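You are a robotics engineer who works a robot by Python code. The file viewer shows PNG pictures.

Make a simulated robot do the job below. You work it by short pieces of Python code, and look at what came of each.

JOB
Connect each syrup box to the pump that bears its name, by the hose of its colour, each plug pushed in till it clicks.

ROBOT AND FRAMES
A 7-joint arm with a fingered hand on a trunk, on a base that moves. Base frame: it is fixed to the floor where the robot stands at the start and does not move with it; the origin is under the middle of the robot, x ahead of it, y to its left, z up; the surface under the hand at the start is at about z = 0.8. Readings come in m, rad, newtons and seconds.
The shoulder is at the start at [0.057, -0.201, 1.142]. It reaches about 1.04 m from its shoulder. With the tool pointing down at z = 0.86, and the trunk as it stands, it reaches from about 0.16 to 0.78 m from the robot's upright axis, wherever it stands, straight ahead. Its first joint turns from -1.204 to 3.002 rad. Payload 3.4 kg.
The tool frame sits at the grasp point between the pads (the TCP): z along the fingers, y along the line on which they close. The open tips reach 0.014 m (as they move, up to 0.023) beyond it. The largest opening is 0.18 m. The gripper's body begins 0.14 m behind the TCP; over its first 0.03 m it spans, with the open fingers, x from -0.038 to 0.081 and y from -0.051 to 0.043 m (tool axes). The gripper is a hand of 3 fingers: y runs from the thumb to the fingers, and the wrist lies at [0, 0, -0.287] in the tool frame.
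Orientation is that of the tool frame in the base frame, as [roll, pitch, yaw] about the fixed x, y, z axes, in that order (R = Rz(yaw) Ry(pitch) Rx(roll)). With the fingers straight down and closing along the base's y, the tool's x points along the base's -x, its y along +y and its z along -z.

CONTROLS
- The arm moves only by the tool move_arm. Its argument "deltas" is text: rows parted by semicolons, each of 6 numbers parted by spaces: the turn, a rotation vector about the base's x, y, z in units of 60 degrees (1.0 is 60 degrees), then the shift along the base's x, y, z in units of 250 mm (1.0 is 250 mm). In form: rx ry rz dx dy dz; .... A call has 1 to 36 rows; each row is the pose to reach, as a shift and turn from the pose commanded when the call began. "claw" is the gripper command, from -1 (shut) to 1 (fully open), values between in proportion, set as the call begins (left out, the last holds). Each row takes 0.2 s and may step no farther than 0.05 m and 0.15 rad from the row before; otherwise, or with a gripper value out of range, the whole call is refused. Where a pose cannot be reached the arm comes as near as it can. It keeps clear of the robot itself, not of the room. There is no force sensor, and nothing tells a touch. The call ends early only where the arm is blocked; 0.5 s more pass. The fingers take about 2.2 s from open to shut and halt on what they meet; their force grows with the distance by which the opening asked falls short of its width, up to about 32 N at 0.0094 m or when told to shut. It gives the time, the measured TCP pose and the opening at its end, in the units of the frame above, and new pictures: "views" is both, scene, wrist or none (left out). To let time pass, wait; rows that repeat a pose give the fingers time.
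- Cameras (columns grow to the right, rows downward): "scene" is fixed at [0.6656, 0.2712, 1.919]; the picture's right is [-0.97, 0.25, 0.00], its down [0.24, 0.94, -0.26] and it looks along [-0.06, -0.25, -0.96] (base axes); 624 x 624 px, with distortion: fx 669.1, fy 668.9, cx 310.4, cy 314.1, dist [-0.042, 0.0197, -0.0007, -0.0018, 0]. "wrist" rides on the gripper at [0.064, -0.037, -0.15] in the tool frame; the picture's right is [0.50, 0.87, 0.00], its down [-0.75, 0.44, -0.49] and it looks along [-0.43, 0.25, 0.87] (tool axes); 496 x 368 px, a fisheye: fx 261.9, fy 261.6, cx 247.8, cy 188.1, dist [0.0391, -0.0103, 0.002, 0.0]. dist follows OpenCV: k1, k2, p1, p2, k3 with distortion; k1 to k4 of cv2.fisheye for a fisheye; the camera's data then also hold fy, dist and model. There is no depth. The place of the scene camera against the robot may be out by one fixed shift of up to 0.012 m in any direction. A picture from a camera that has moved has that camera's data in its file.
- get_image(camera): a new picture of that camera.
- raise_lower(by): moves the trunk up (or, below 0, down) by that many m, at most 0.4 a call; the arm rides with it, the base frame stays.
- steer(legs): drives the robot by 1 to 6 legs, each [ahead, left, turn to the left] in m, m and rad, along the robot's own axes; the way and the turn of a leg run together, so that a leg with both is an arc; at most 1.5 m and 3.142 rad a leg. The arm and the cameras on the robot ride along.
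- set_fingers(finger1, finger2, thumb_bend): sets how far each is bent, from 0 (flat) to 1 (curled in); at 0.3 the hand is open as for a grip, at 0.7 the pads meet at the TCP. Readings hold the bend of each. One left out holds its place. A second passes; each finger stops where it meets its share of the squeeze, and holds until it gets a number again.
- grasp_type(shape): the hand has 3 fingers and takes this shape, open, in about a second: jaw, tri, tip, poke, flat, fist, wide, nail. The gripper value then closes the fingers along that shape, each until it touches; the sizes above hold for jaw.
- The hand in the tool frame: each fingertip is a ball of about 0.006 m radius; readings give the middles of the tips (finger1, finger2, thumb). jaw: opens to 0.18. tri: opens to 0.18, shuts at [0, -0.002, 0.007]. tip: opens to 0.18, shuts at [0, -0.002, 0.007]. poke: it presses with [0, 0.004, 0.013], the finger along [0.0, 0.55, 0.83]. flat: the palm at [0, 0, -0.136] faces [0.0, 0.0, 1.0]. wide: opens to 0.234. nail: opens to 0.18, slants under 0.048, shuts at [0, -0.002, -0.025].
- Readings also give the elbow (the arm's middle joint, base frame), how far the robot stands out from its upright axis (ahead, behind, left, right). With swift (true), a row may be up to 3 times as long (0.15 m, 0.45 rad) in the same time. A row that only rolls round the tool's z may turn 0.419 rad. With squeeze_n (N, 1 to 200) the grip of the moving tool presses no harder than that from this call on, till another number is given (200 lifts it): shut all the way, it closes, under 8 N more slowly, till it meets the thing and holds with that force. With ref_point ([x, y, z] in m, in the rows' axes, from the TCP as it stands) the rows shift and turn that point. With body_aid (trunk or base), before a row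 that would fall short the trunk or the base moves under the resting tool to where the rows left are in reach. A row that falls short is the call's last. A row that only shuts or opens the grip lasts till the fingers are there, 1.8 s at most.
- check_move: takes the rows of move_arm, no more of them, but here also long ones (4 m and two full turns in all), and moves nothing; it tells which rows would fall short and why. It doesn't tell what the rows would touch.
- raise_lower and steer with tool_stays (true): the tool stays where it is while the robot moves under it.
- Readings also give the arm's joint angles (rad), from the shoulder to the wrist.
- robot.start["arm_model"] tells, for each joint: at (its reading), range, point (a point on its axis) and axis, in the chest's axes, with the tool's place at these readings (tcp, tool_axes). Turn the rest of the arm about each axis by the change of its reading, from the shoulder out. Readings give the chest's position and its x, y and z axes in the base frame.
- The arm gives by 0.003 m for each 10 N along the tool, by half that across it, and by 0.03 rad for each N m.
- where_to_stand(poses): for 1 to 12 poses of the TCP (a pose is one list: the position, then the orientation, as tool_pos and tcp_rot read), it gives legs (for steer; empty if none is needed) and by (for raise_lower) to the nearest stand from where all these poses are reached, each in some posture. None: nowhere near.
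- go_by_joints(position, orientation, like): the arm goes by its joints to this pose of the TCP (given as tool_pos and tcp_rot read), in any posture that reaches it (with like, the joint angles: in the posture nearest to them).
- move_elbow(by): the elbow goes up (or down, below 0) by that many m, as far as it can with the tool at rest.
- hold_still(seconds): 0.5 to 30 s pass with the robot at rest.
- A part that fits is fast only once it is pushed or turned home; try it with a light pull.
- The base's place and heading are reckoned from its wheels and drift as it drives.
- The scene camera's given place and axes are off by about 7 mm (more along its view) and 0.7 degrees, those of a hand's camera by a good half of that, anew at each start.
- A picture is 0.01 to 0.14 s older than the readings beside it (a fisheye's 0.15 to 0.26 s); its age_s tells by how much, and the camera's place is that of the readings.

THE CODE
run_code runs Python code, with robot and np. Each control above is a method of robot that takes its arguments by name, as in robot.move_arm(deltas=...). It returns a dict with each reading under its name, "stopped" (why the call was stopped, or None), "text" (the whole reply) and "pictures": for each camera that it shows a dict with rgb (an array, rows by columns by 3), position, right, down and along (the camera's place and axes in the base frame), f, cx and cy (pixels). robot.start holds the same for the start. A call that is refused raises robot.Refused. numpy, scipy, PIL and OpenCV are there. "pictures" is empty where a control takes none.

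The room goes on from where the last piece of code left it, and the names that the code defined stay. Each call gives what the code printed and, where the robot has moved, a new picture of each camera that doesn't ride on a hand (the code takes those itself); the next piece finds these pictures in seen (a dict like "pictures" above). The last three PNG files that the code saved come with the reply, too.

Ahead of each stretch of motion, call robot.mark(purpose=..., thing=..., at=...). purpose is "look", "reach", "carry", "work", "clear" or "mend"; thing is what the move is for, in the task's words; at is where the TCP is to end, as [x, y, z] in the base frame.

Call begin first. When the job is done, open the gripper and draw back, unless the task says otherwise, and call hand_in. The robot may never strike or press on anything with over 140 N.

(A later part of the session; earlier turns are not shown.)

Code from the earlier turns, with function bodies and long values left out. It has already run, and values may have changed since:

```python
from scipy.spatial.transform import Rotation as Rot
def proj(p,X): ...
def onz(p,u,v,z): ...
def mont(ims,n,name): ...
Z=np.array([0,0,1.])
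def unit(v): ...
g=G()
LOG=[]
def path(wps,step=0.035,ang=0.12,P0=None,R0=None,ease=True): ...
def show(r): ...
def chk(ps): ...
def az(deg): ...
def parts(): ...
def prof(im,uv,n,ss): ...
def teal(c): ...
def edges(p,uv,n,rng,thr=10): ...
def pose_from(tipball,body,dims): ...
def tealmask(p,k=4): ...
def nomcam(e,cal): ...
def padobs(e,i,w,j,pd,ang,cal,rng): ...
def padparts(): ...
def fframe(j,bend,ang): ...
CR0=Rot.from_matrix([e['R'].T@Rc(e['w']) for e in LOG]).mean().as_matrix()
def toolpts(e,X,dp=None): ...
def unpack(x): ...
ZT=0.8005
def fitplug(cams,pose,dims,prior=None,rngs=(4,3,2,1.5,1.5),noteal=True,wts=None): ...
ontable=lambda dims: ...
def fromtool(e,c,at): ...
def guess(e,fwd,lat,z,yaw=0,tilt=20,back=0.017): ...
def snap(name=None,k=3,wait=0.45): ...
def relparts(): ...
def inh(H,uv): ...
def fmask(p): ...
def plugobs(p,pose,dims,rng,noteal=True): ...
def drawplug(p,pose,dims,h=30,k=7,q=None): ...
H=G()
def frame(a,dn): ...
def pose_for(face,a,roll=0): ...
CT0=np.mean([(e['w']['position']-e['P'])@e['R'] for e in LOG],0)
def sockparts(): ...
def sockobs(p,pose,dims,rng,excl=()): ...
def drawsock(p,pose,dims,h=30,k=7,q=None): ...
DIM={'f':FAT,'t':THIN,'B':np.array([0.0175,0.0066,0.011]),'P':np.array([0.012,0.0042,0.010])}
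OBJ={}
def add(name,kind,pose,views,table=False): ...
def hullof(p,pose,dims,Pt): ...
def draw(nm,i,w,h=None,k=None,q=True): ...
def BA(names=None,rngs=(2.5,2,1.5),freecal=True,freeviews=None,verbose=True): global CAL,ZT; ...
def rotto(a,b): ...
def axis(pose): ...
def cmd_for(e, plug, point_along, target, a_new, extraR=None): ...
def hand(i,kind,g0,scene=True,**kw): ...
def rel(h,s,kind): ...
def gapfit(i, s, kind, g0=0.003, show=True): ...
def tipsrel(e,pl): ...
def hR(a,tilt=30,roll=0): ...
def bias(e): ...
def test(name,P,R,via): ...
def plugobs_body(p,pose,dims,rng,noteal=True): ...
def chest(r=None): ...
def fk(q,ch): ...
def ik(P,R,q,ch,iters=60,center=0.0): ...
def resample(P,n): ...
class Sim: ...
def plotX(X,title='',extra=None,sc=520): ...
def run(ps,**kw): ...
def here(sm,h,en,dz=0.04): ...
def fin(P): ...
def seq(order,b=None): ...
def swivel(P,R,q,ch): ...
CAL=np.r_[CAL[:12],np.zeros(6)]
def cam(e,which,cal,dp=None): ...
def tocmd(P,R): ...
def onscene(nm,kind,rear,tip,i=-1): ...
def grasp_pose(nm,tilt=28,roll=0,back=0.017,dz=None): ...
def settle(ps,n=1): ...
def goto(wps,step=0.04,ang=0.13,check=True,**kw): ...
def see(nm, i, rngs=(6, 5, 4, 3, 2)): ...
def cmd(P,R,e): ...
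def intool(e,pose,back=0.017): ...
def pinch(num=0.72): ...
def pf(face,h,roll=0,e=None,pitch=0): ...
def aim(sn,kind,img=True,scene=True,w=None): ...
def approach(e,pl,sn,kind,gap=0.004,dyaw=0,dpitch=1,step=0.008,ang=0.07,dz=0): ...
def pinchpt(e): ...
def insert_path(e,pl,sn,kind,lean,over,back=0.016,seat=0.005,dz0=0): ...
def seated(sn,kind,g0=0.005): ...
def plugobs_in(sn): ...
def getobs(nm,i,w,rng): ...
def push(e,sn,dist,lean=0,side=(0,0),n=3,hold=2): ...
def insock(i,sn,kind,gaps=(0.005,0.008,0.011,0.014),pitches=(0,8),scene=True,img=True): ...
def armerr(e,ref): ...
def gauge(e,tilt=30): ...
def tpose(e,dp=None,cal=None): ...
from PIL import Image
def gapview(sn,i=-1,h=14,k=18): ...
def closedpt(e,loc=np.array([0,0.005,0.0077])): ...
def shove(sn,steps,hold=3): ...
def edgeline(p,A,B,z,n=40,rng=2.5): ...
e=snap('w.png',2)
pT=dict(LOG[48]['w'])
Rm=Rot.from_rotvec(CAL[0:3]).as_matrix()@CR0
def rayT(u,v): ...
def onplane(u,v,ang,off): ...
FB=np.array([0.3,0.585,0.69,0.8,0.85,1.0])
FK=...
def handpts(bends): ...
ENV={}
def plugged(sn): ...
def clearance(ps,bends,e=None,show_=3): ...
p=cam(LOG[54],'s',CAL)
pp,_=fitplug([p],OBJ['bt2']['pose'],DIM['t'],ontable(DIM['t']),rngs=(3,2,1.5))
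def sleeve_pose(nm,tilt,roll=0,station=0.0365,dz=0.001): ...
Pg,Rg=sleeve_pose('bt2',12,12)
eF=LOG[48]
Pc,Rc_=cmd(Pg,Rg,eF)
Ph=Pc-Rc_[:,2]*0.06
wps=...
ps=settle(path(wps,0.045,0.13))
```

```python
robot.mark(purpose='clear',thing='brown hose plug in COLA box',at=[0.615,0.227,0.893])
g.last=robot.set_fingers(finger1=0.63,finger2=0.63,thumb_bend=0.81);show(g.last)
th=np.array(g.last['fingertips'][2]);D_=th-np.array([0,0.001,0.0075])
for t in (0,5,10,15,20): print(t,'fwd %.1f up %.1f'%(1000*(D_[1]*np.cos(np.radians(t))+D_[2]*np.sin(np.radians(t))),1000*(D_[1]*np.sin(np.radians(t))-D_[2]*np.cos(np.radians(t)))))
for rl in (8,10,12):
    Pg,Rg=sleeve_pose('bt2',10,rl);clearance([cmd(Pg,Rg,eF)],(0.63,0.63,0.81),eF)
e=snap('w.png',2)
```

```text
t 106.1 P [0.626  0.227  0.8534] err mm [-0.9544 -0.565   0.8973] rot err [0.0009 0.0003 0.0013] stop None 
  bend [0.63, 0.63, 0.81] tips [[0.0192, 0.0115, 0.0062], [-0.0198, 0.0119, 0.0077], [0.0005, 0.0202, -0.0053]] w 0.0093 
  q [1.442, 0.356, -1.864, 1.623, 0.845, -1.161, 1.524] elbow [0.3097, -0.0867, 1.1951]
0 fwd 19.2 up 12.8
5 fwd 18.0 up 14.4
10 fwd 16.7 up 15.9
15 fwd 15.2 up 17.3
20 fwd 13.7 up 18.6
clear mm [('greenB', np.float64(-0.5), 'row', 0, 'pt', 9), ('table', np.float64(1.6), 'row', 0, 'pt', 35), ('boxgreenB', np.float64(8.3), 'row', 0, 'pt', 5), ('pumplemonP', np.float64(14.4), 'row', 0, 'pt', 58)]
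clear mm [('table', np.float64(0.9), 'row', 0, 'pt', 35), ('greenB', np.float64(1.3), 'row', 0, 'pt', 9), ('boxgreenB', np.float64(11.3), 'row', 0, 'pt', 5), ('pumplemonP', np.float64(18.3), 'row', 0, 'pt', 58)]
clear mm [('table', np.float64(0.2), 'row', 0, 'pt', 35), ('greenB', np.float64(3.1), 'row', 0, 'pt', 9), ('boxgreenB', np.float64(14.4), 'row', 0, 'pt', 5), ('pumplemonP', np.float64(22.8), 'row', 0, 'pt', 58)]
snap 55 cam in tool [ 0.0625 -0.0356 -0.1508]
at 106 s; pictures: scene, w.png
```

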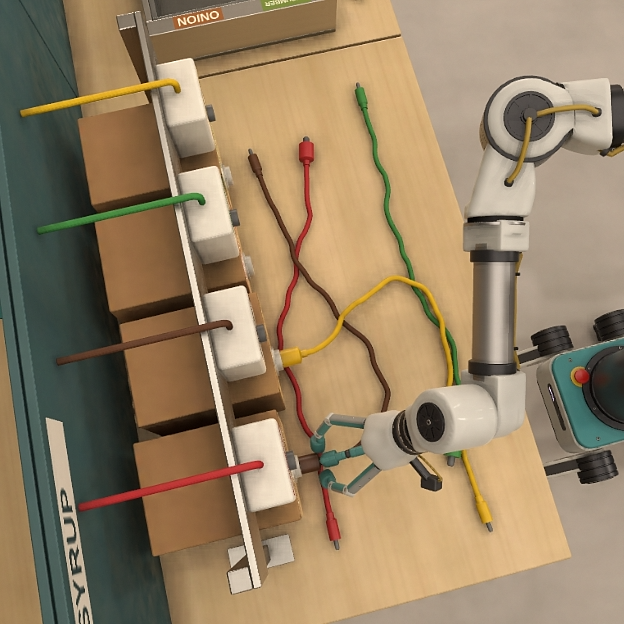

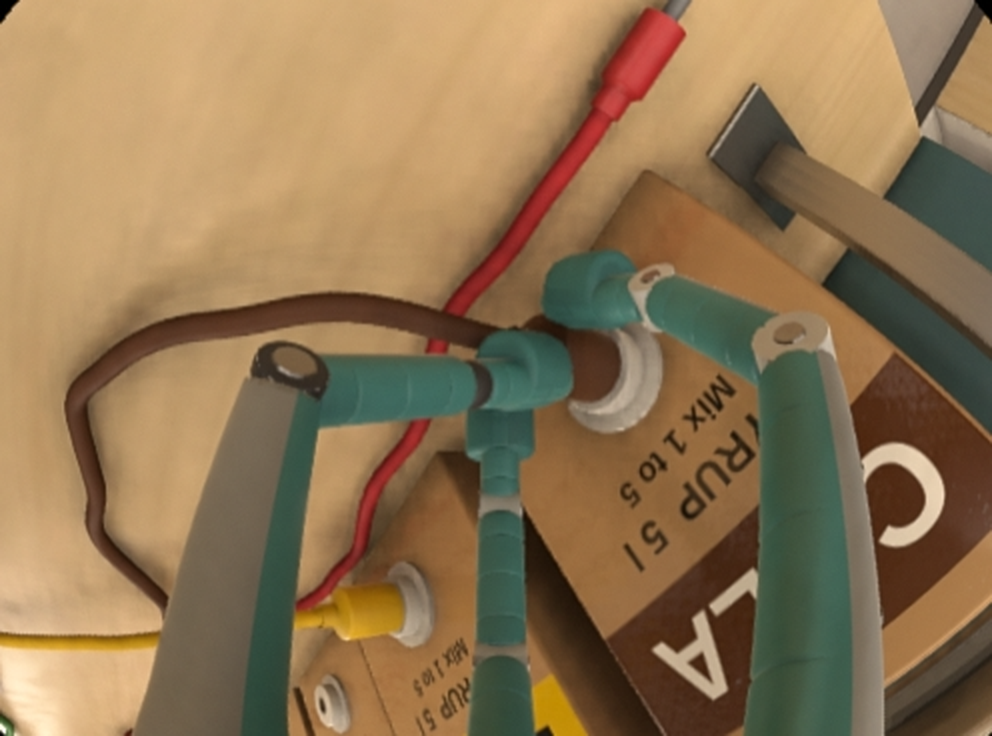

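```python
Pg,Rg=sleeve_pose('bt2',8,11);Pc,Rc_=cmd(Pg,Rg,eF);Ph=Pc-Rc_[:,2]*0.04
robot.mark(purpose='reach',thing='brown hose, thin plug',at=Pc.round(3).tolist())
wps=[(g.P+[-0.012,0,0.04],g.R),(np.array([0.58,0.12,0.935]),hR(az(-15),25,2)),(np.array([0.575,-0.16,0.93]),hR(az(-62),14,8)),(Ph,Rc_)]
ps=settle(path(wps,0.045,0.13),2);clearance(ps,(0.63,0.63,0.81),eF)
run(ps)
e=snap('w.png',2);i=len(LOG)-1
see('bt2',i);BA(['bt2'],freecal=False,freeviews=[i]);print(OBJ['bt2']['pose'],np.degrees(OBJ['bt2']['pose'][3]))
mont([draw('bt2',i,'w',42,6),draw('bt2',54,'s',21,12)],2,'a.png')
```

```text
clear mm [('plugcolaB', np.float64(12.0), 'row', 0, 'pt', 35), ('greenB', np.float64(14.2), 'row', 17, 'pt', 11), ('boxgreenB', np.float64(20.6), 'row', 17, 'pt', 5), ('pumplemonP', np.float64(23.6), 'row', 17, 'pt', 58)]
t 110.1 P [ 0.6159 -0.2863  0.8528] err mm [-1.5435  0.0613  0.35  ] rot err [-0.003   0.0013 -0.0019] stop None 
  bend [0.63, 0.63, 0.81] tips [[0.0192, 0.0115, 0.0062], [-0.0188, 0.0112, 0.0072], [0.0005, 0.0202, -0.0053]] w 0.0093 
  q [1.415, 0.939, -1.655, 1.267, 1.328, -1.171, 1.89] elbow [0.1967, -0.2715, 1.2118]
snap 56 cam in tool [ 0.0645 -0.0357 -0.1508]
fit [ 0.6359 -0.3421  0.8082] [-84.4885  -0.0282] n [70] rms 0.34
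bt2 moved by [ 0.8 -2.1 -0.1]
rms px 0.28865333837007706 129
56 [ 0.0002  0.0002 -0.0001 -0.0006  0.0004 -0.    ]
bt2 [ 0.6353 -0.3417  0.8081] [-84.4  -0.1] sd [0.2 0.6 0.5] [0.3 1.1]
[ 0.6353 -0.3417  0.8081 -1.4737 -0.0017] -84.4344012777557
at 110 s; pictures: scene, w.png, a.png
```

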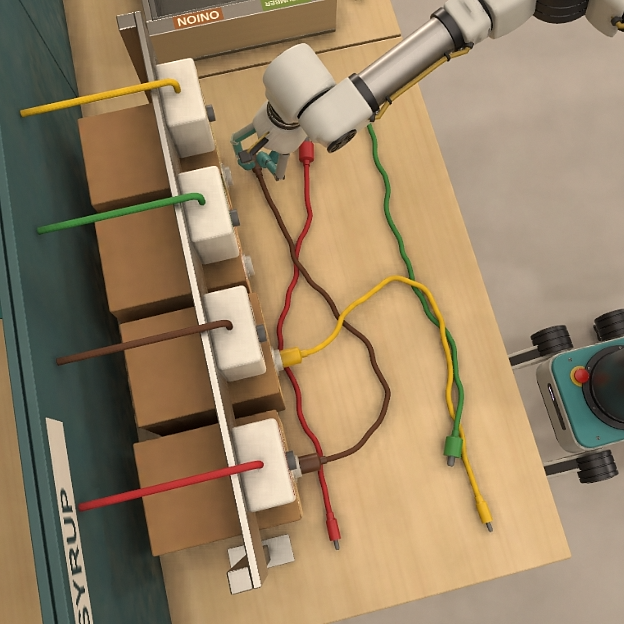

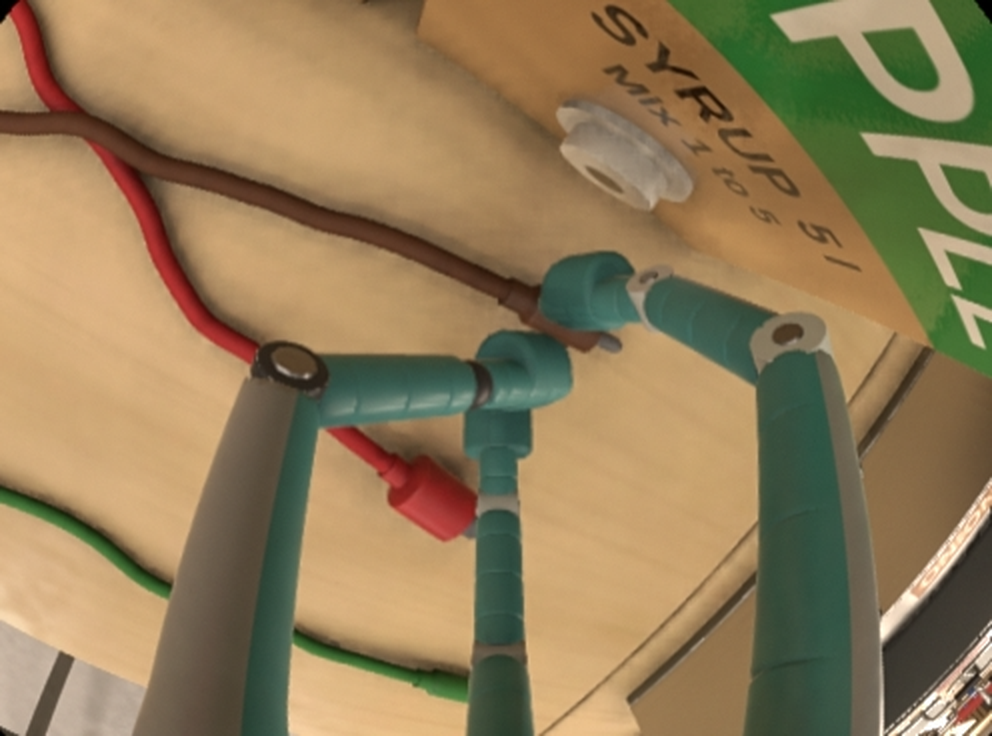

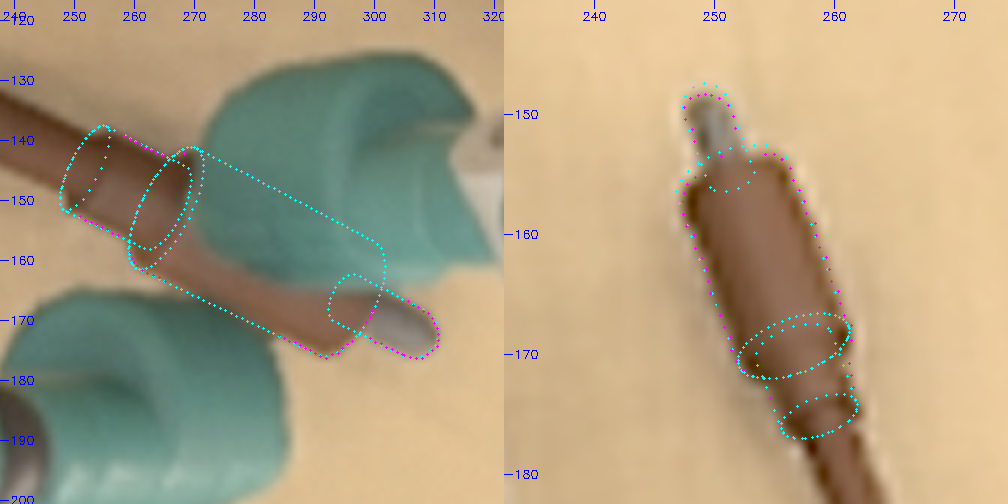

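```python
Pg,Rg=sleeve_pose('bt2',8,11,dz=0.0008);Pc,Rc_=cmd(Pg,Rg,e)
ps=settle(path([(Pc,Rc_)],0.015,0.1),2);clearance(ps,(0.63,0.63,0.81),e);run(ps)
e=snap('w.png',2);i=len(LOG)-1
tipsrel(e,OBJ['bt2']['pose']);print(toolpts(e,e['tips'])[:,2]-ZT)
mont([draw('bt2',i,'w',42,6)],1,'a.png')
```

```text
clear mm [('table', np.float64(0.2), 'row', 4, 'pt', 35), ('greenB', np.float64(3.3), 'row', 4, 'pt', 9), ('boxgreenB', np.float64(12.1), 'row', 4, 'pt', 5), ('pumplemonP', np.float64(17.2), 'row', 2, 'pt', 58)]
t 111.9 P [ 0.6294 -0.2924  0.817 ] err mm [ 0.8166 -0.5229  1.5578] rot err [-0.0058  0.0002  0.0011] stop None 
  bend [0.63, 0.63, 0.82] tips [[0.0192, 0.0115, 0.0062], [-0.0188, 0.0112, 0.0072], [0.0002, 0.0178, -0.0058]] w 0.0093 
  q [1.358, 0.866, -1.644, 1.124, 1.34, -1.112, 1.829] elbow [0.2097, -0.2497, 1.194]
snap 57 cam in tool [ 0.0629 -0.0357 -0.1503]
tips in plug frame mm [[-31.1, 20.5, 7.4], [-31.1, -16.6, -0.9], [-26.5, -0.5, 16.3]] radial [21.8 16.6 16.3]
[0.0161 0.0078 0.025 ]
at 112 s; pictures: scene, w.png, a.png
```

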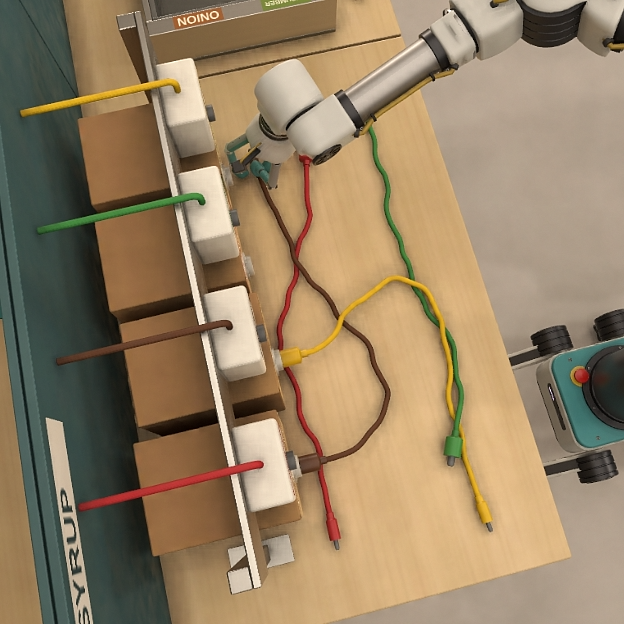

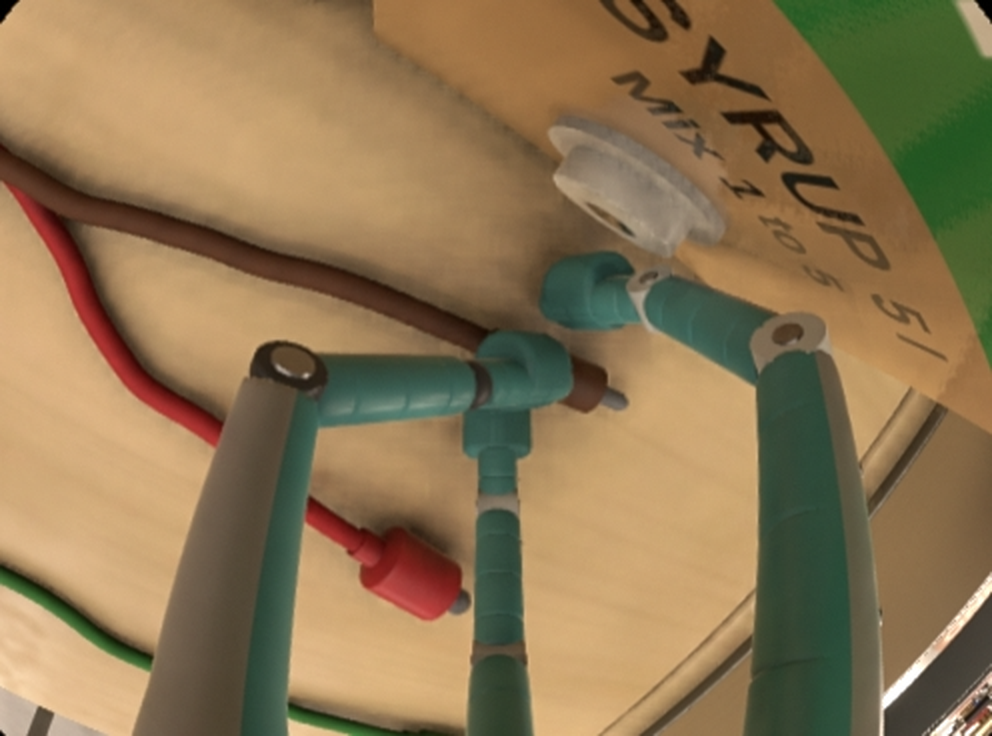

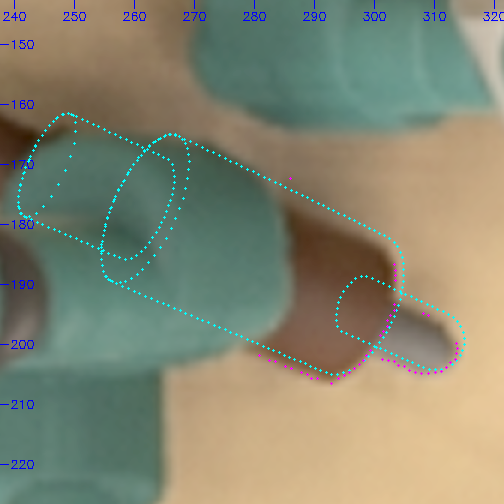

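```python
pinch(0.72)
e=snap('w.png',2);i=len(LOG)-1
ps0=OBJ['bt2']['pose'].copy();ps0[:3]-=axis(ps0)*0.004
pl=hand(i,'t',ps0,scene=False);tipsrel(e,pl);H.c,H.a=intool(e,pl)
mont([draw('h%d'%i,i,'w',42,6)],1,'a.png')
```

```text
t 113.0 P [ 0.6299 -0.2924  0.8171] err mm [ 1.3166 -0.5229  1.6578] rot err [-0.0058  0.0002  0.0011] stop None 
  bend [0.68, 0.7, 0.81] tips [[0.0109, 0.0009, 0.0067], [-0.0074, 0.0007, 0.0066], [0.0001, 0.0183, -0.0045]] w 0.0099 
  q [1.358, 0.864, -1.644, 1.121, 1.34, -1.112, 1.827] elbow [0.2099, -0.2489, 1.1931]
snap 58 cam in tool [ 0.0628 -0.0358 -0.1503]
fit [ 0.6381 -0.3375  0.8059] [-85.6599   3.4921] n [74] rms 0.38
tips in plug frame mm [[-37.4, 9.2, 8.4], [-37.3, -8.8, 5.0], [-20.7, -3.6, 18.7]] radial [12.5 10.1 19. ]
in tool: fwd 0.0206 lat -0.0000 z 0.0148 | yaw 0.7 tilt 4.4
at 113 s; pictures: scene, w.png, a.png
```

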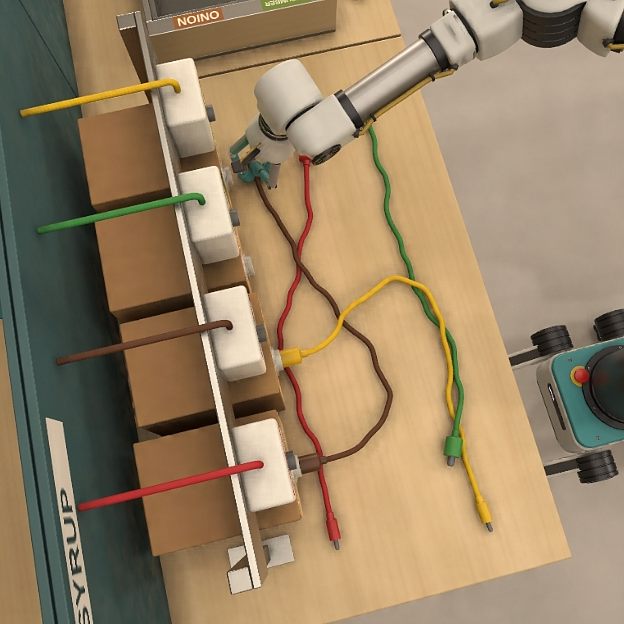

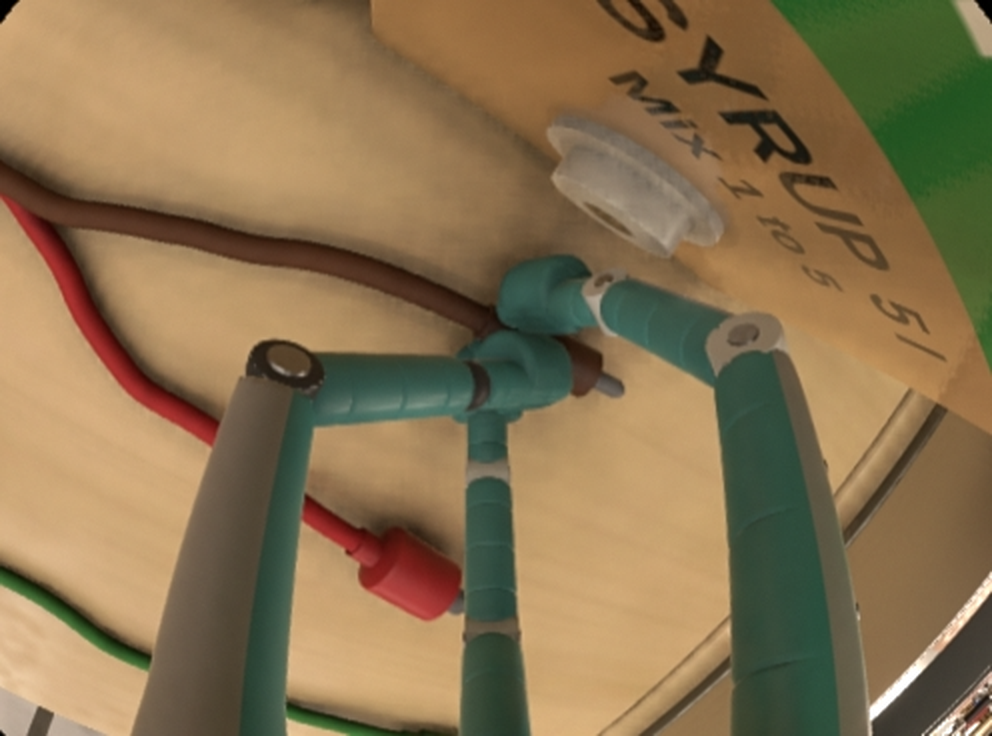

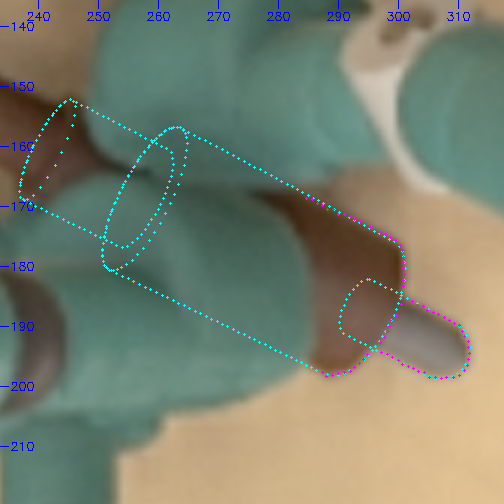

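```python
D=DIM['t']
pp,_=fitplug([cam(e,'w',CAL)],pl,D,prior=lambda x:np.r_[(x[2]-axis(x)[2]*0.02-(ZT+0.009))/0.0003,x[4]/0.1],rngs=(3,2,1.5));tipsrel(e,pp);H.c,H.a=intool(e,pp)
robot.mark(purpose='carry',thing='brown hose, thin plug to COLA pump',at=[0.62,0.055,1.06])
wps=[pf((0.628,-0.332,0.85),-82,10,e),pf((0.585,-0.27,0.94),-58,5,e)]
ps=settle(path(wps,0.035,0.12),2);clearance(ps,(0.69,0.69,0.81),e);chk(ps)
run(ps)
e=snap('w.png',2);i=len(LOG)-1
pl=hand(i,'t',fromtool(e,H.c,H.a),scene=False);tipsrel(e,pl);intool(e,pl)
mont([draw('h%d'%i,i,'w',42,6),draw('h%d'%i,i,'s',21,12)],2,'a.png')
```

```text
fit [ 0.6385 -0.3353  0.8091] [-85.5744   2.1528] n [76] rms 0.42
tips in plug frame mm [[-35.5, 8.7, 4.3], [-35.4, -9.3, 0.8], [-19.1, -4.1, 14.9]] radial [ 9.7  9.3 15.5]
in tool: fwd 0.0189 lat -0.0013 z 0.0111 | yaw 0.9 tilt 5.8
clear mm [('greenB', np.float64(9.2), 'row', 0, 'pt', 9), ('pumplemonP', np.float64(15.7), 'row', 0, 'pt', 58), ('boxgreenB', np.float64(16.8), 'row', 0, 'pt', 5), ('table', np.float64(19.9), 'row', 0, 'pt', 35)]
every row is in reach
fingertips at the last pose, as now bent (base frame): [[0.57, -0.229, 0.943], [0.553, -0.239, 0.943], [0.569, -0.25, 0.956]]
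t 114.8 P [ 0.5579 -0.2341  0.9484] err mm [-1.8063 -0.7274  0.3712] rot err [0.0016 0.0001 0.004 ] stop None 
  bend [0.69, 0.7, 0.81] tips [[0.011, -0.0013, 0.0069], [-0.0074, 0.0007, 0.0066], [0.0001, 0.0183, -0.0045]] w 0.01 
  q [1.576, 1.066, -1.62, 1.557, 1.463, -1.407, 1.504] elbow [0.1581, -0.3005, 1.2554]
snap 59 cam in tool [ 0.0638 -0.0348 -0.1518]
fit [ 0.5833 -0.2712  0.9393] [-58.094    2.6913] n [75] rms 0.62
tips in plug frame mm [[-38.0, 8.9, 5.3], [-35.7, -9.4, 4.1], [-18.8, -2.8, 16.6]] radial [10.3 10.3 16.9]
in tool: fwd 0.0193 lat -0.0013 z 0.0124 | yaw 0.9 tilt 2.8
at 115 s; pictures: scene, w.png, a.png
```

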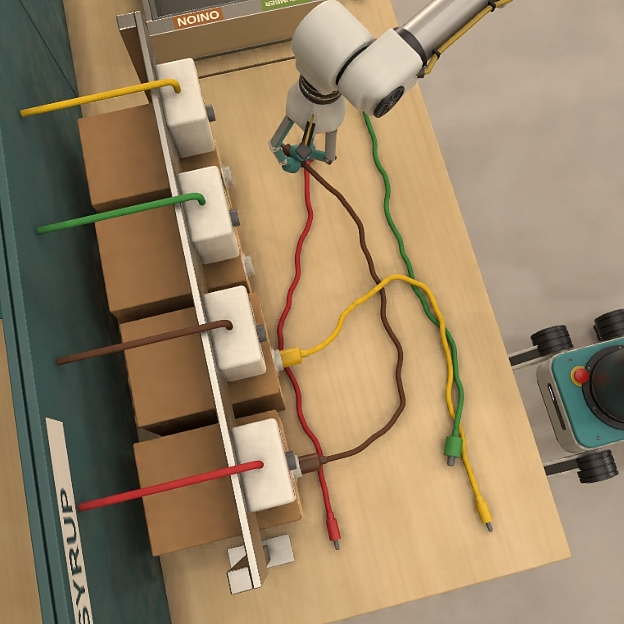

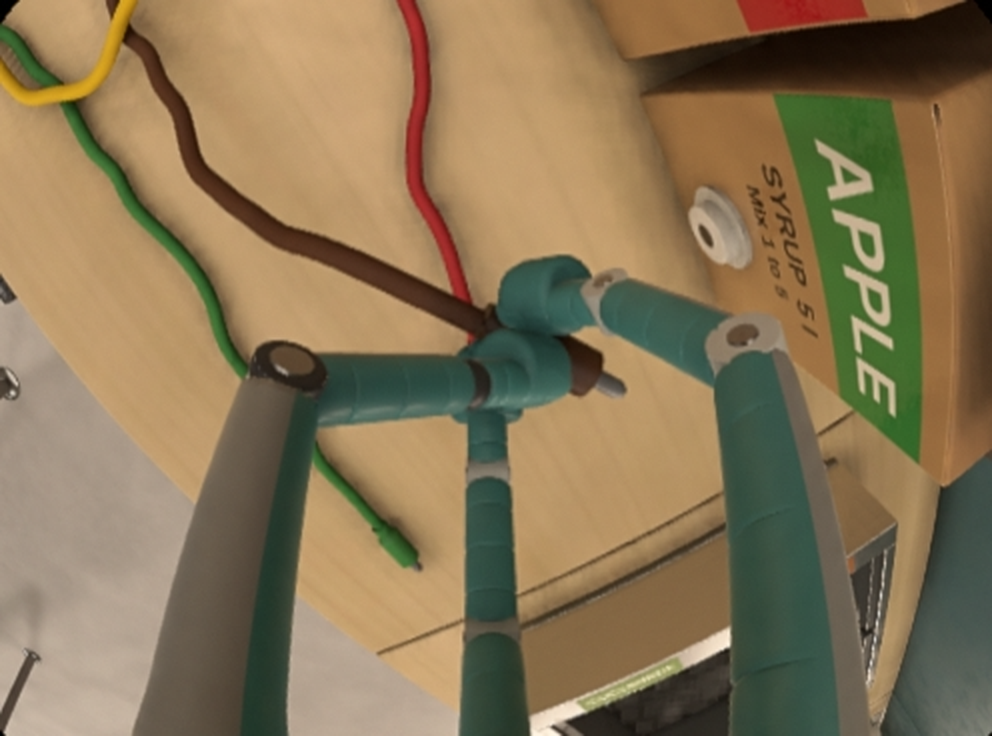

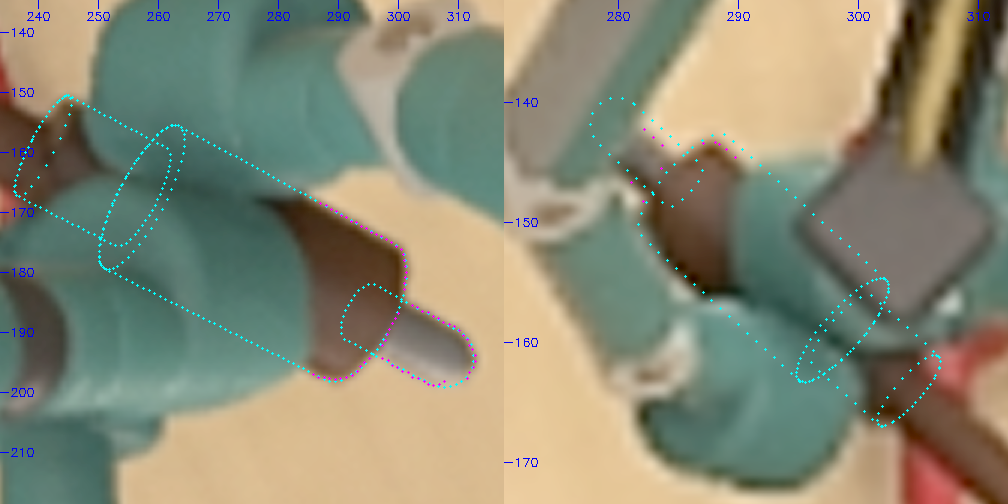

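```python
H.c,H.a=intool(e,pl)
so=OBJ['colaP']['pose']
wps=[pf((0.575,-0.10,1.035),-20,0,e),pf((0.615,0.02,1.05),-4,0,e),pf(so[:3]-[0.0165+0.013,0,0],0,0,e)]
ps=settle(path(wps,0.035,0.12),2);clearance(ps,(0.69,0.69,0.81),e);r=chk(ps)
fin=[pf(so[:3]+[d,0,0],0,0,e) for d in (0,0.009)];clearance(fin,(0.69,0.69,0.81),e)
if 'every row' in r['text']:
    run(ps)
    e,pl=aim('colaP','t',w='w.png');tipsrel(e,pl)
```

```text
in tool: fwd 0.0193 lat -0.0013 z 0.0124 | yaw 0.9 tilt 2.8
clear mm [('pumpcolaP', np.float64(40.5), 'row', 12, 'pt', 23), ('colaP', np.float64(41.9), 'row', 12, 'pt', 53), ('tubecolaP', np.float64(62.7), 'row', 12, 'pt', 54), ('pumpgreenP', np.float64(71.8), 'row', 12, 'pt', 23)]
every row is in reach
fingertips at the last pose, as now bent (base frame): [[0.616, 0.067, 1.055], [0.616, 0.048, 1.056], [0.634, 0.056, 1.068]]
clear mm [('pumpcolaP', np.float64(2.0), 'row', 1, 'pt', 23), ('colaP', np.float64(5.0), 'row', 1, 'pt', 53), ('tubecolaP', np.float64(27.6), 'row', 1, 'pt', 54), ('rack', np.float64(53.0), 'row', 1, 'pt', 23)]
t 117.8 P [0.6158 0.0561 1.062 ] err mm [-0.337  -0.3896  0.9301] rot err [ 0.0004 -0.002   0.0072] stop None 
  bend [0.69, 0.7, 0.81] tips [[0.011, -0.0013, 0.0069], [-0.0074, 0.0007, 0.0066], [0.0001, 0.0183, -0.0045]] w 0.0102 
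  q [1.717, 0.525, -1.536, 1.374, 1.611, -1.649, 0.838] elbow [0.2925, -0.1446, 1.3061]
snap 60 cam in tool [ 0.0629 -0.0366 -0.1512]
fit [0.6562 0.0535 1.0512] [2.9841 2.6555] n [81] rms 0.43
rms px 0.38369650276437256 388
60 [ 0.0001  0.0005  0.0001 -0.0004  0.0007 -0.0004]
h60 [0.6562 0.054  1.0499] [3.3 3.1] sd [0.4 0.2 0.8] [0.6 1.1]
colaP [0.6842 0.0507 1.0505] [-0.  0.] sd [0.2 0.2 0.2] [0.2 0.1]
face [-28.    3.3  -0.6] pin ball [-15.2   4.    0.1] tip gap 11.6 yaw,pitch [3.3 3.1]
in tool: fwd 0.0199 lat -0.0016 z 0.0133 | yaw -2.3 tilt -0.1
tips in plug frame mm [[-37.8, 10.2, 6.4], [-36.5, -8.2, 6.7], [-18.6, -1.4, 17.8]] radial [12.1 10.6 17.8]
at 118 s; pictures: scene, w.png, a.png
```

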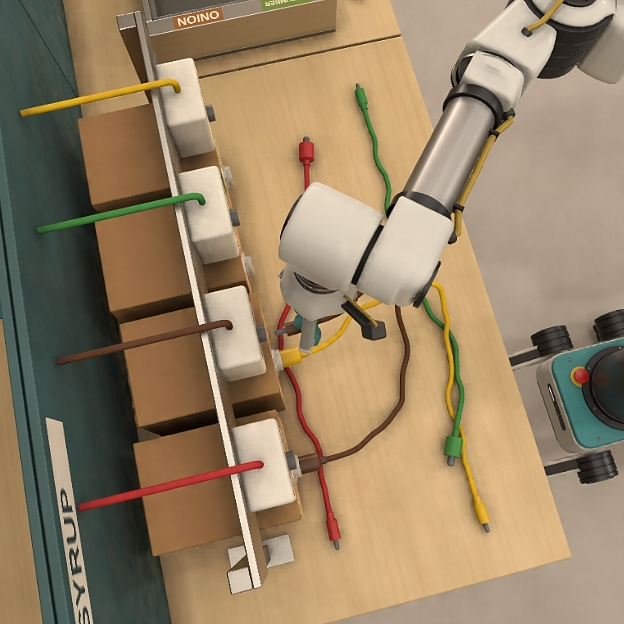

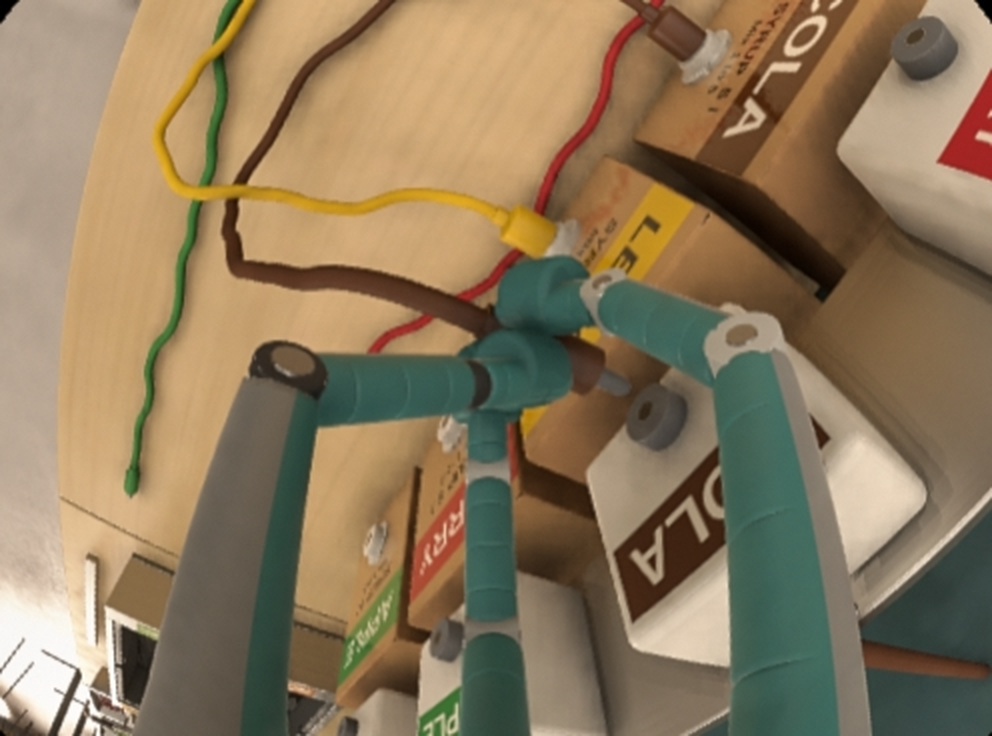

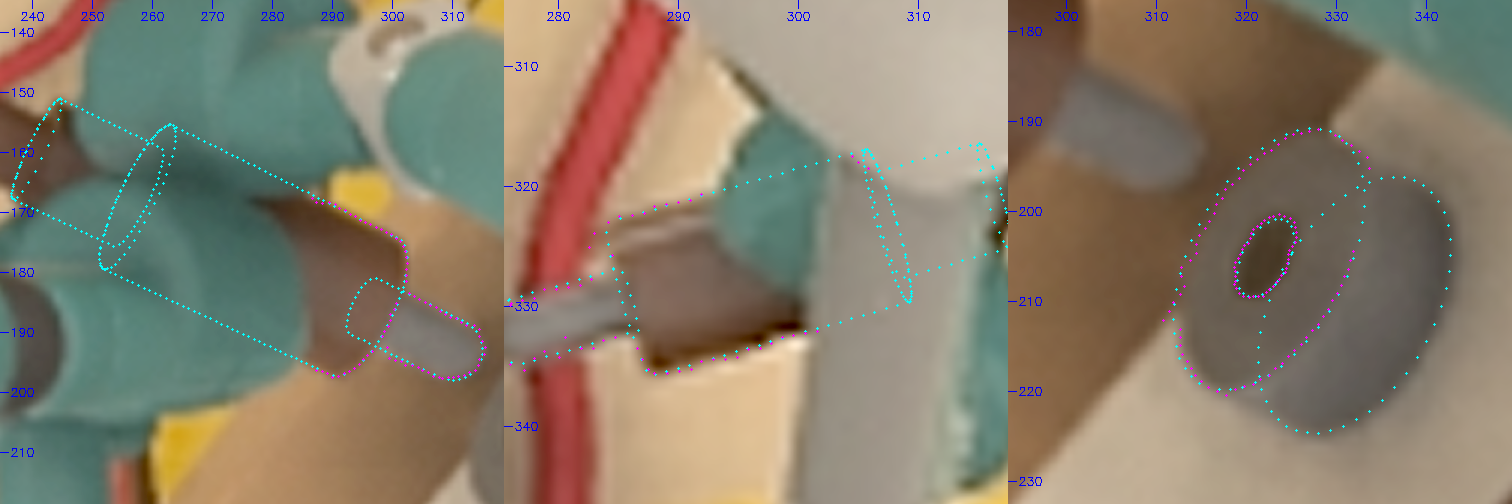

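```python
OBJ['colaP']['pose'][3:]=0
approach(e,pl,'colaP','t',gap=0.003,dpitch=0.5,step=0.006,dz=-0.0005)
e,pl=aim('colaP','t',w='w.png');tipsrel(e,pl)
```

```text
t 119.0 P [0.6237 0.0543 1.0627] err mm [-1.4366 -1.0609 -0.081 ] rot err [-0.0016 -0.0038 -0.0011] stop None 
  bend [0.69, 0.7, 0.81] tips [[0.011, -0.0013, 0.0069], [-0.0074, 0.0007, 0.0066], [0.0001, 0.0183, -0.0045]] w 0.0102 
  q [1.719, 0.464, -1.534, 1.248, 1.634, -1.688, 0.84] elbow [0.3001, -0.1197, 1.3114]
snap 61 cam in tool [ 0.0637 -0.036  -0.1511]
fit [0.664  0.0494 1.0501] [-0.9506  0.1082] n [76] rms 0.48
rms px 0.4181613959262257 463
61 [ 0.0001 -0.0006  0.0004  0.002   0.001   0.0008]
h61 [0.6647 0.0514 1.0534] [-0.5  0. ] sd [0.4 0.3 0.8] [0.7 1.2]
colaP [0.6841 0.0508 1.0505] [-0.  0.] sd [0.1 0.1 0.1] [0.2 0.1]
face [-19.4   0.6   2.9] pin ball [-6.6  0.5  2.9] tip gap 3.0 yaw,pitch [-0.5 -0. ]
in tool: fwd 0.0183 lat -0.0027 z 0.0098 | yaw -2.2 tilt 0.5
tips in plug frame mm [[-36.3, 9.0, 2.8], [-35.0, -9.4, 3.1], [-17.2, -2.6, 14.3]] radial [ 9.5  9.9 14.6]
at 119 s; pictures: scene, w.png, a.png
```

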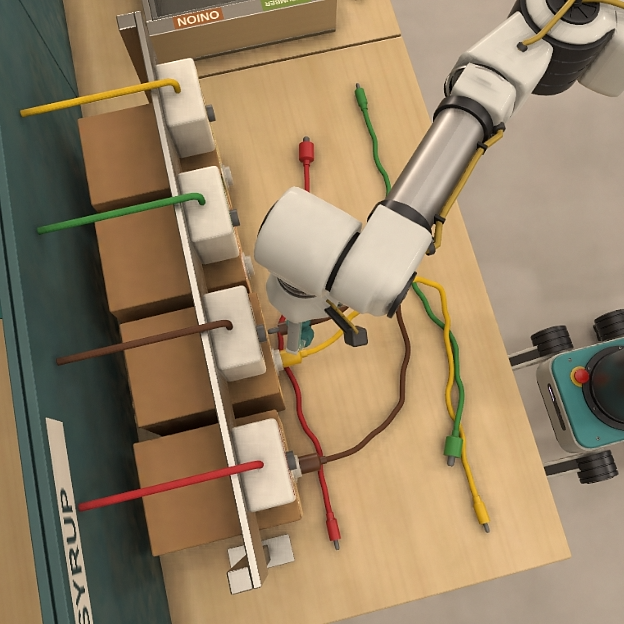

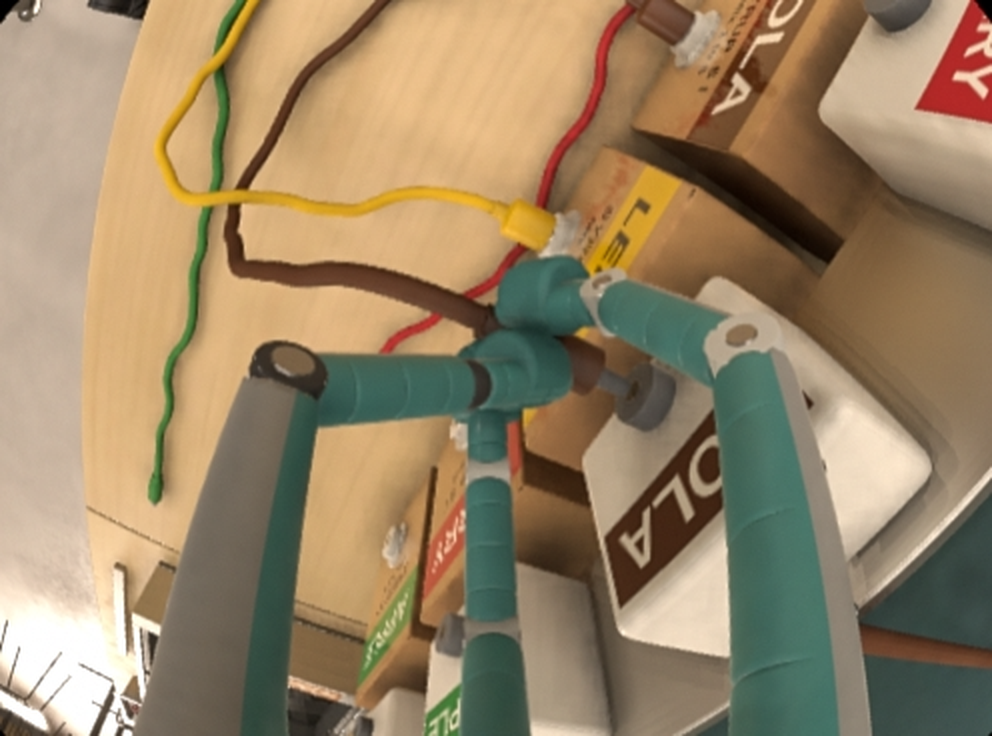

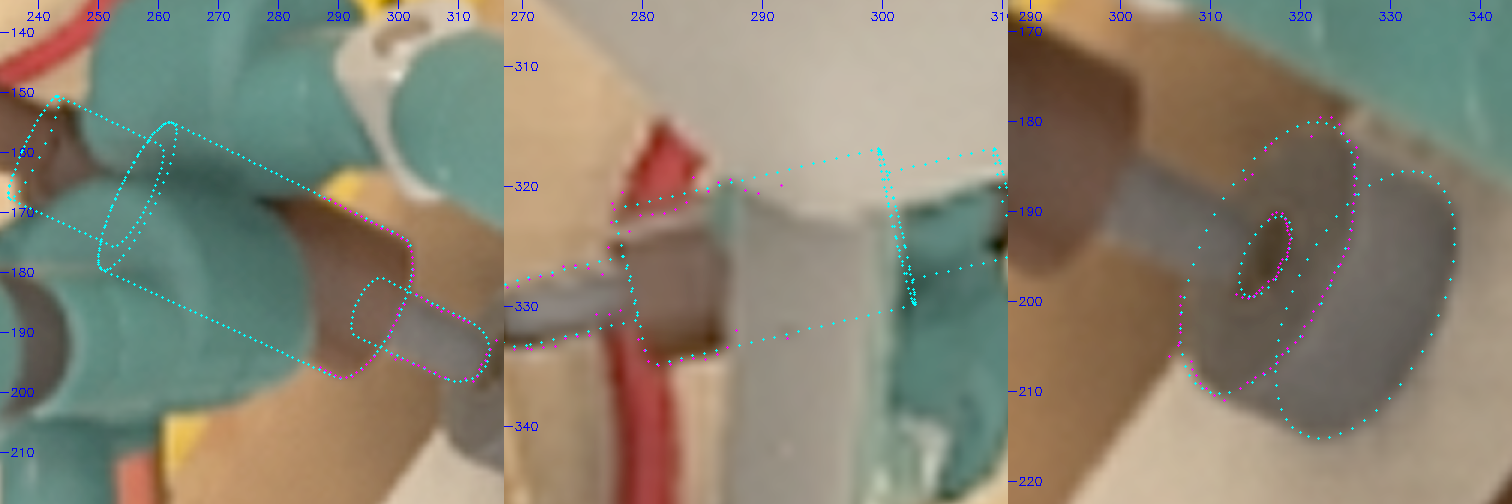

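```python
robot.mark(purpose='work',thing='brown hose, thin plug into COLA pump',at=[0.654,0.055,1.061])
def shove2(steps,e,hold=2):
    # steps: (dx,dy,dz mm, lean deg) from the commanded pose, leaning about the fingertips
    P,R=tpose(e);pv=pinchpt(e);P0,R0=g.P.copy(),g.R.copy();ps=[]
    for s in steps:
        dR=Rot.from_rotvec([0,-np.radians(s[3] if len(s)>3 else 0),0]).as_matrix()
        ps.append((P0+np.array(s[:3])/1000+pv+dR@(P-pv)-P,dR@R0))
    return run(ps+[ps[-1]]*hold)
shove2([(1,-0.4,-1.6),(3,-0.4,-1.7),(6,-0.4,-1.8),(9.5,-0.4,-2.0)],e,2)
e=snap('w.png',2);i=len(LOG)-1
pl=insock(i,'colaP','t',gaps=(0.008,0.011,0.016),pitches=(-2,3));print(armerr(e,61))
```

```text
t 120.5 P [0.6325 0.0533 1.0634] err mm [-2.1366 -1.6609  2.619 ] rot err [-0.0016 -0.0038 -0.0011] stop None 
  bend [0.69, 0.7, 0.81] tips [[0.0097, -0.0015, 0.0072], [-0.0074, 0.0007, 0.0066], [-0.0005, 0.0204, -0.0053]] w 0.0109 
  q [1.714, 0.44, -1.534, 1.192, 1.627, -1.688, 0.808] elbow [0.3024, -0.1102, 1.3072]
snap 62 cam in tool [ 0.0647 -0.0368 -0.1506]
score 79
face [-11.9  -0.3   0.1] pin ball [ 0.9 -0.2  0.3] tip gap -4.5 yaw,pitch [0.4 1. ]
tips in plug frame mm [[-36.6, 9.2, 5.4], [-35.3, -8.0, 6.0], [-15.1, -2.1, 17.7]] radial [10.7 10.  17.8]
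in tool: fwd 0.0186 lat -0.0015 z 0.0124 | yaw -3.0 tilt -0.6
[-2.2  0.4  1.5]
at 121 s; pictures: scene, w.png, a.png
```

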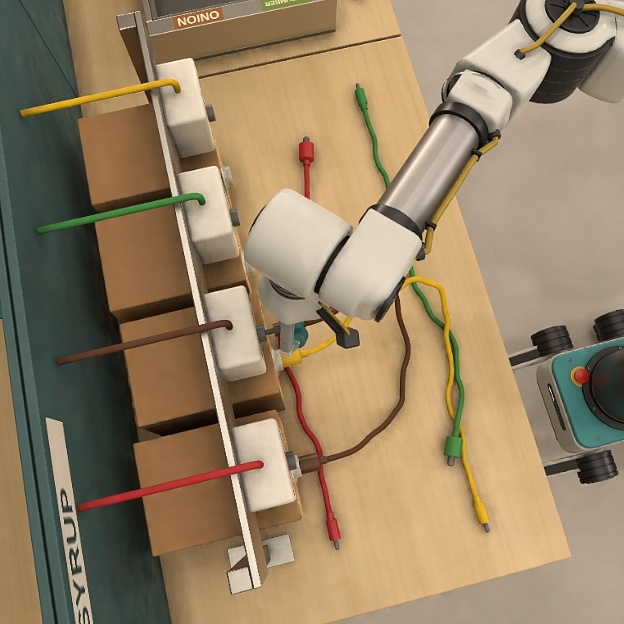

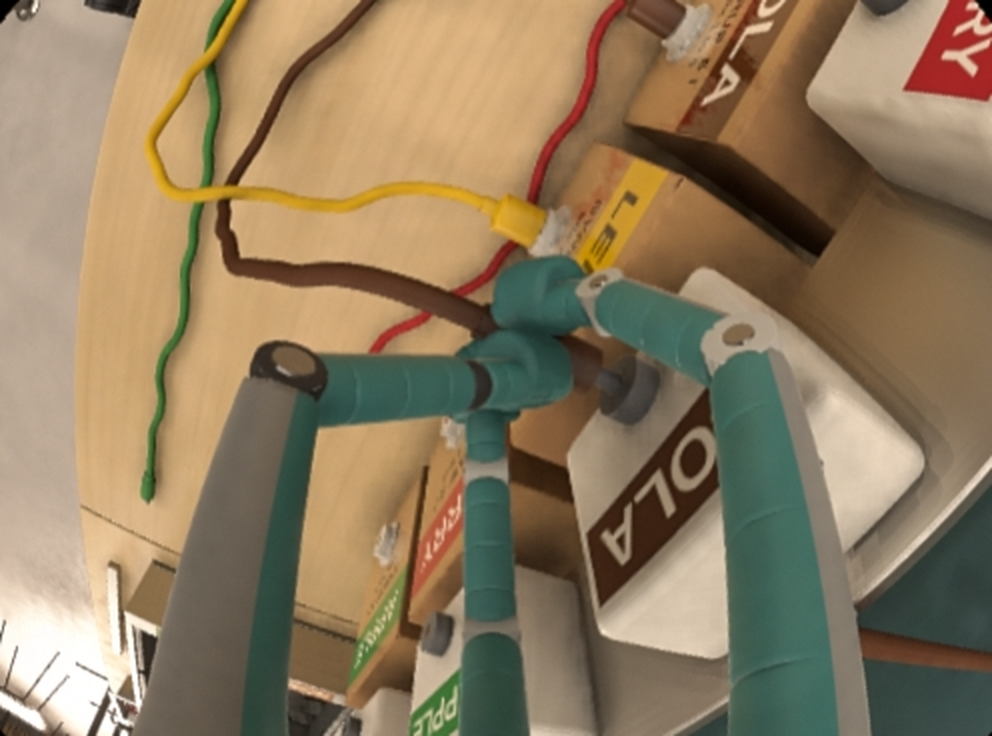

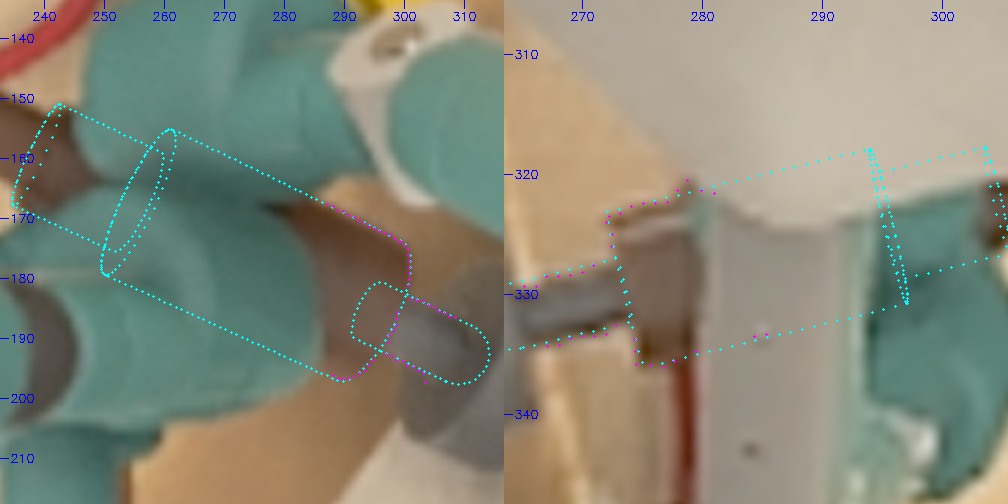

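```python
shove2([(3,0,0,1),(6,0,0,3),(9,0,0,6),(12,0,0,8.5),(15,0,0,10),(18,0,0,10)],e,3)
e=snap('w.png',2);i=len(LOG)-1;gapview('colaP');print(armerr(e,61),gauge(e,10))
```

```text
t 122.4 P [0.645  0.0536 1.0625] err mm [-6.4331 -1.3609  1.7724] rot err [0.003  0.0084 0.0044] stop None 
  bend [0.71, 0.71, 0.81] tips [[0.0088, -0.0071, 0.0066], [-0.0093, -0.0058, 0.0055], [-0.0002, 0.019, -0.0061]] w 0.0151 
  q [1.714, 0.531, -1.564, 1.381, 1.527, -1.545, 0.897] elbow [0.2916, -0.145, 1.3052]
snap 63 cam in tool [ 0.0632 -0.0355 -0.1494]
[-6.7 -1.6  0.3] 22.3
at 122 s; pictures: scene, w.png, a.png
```

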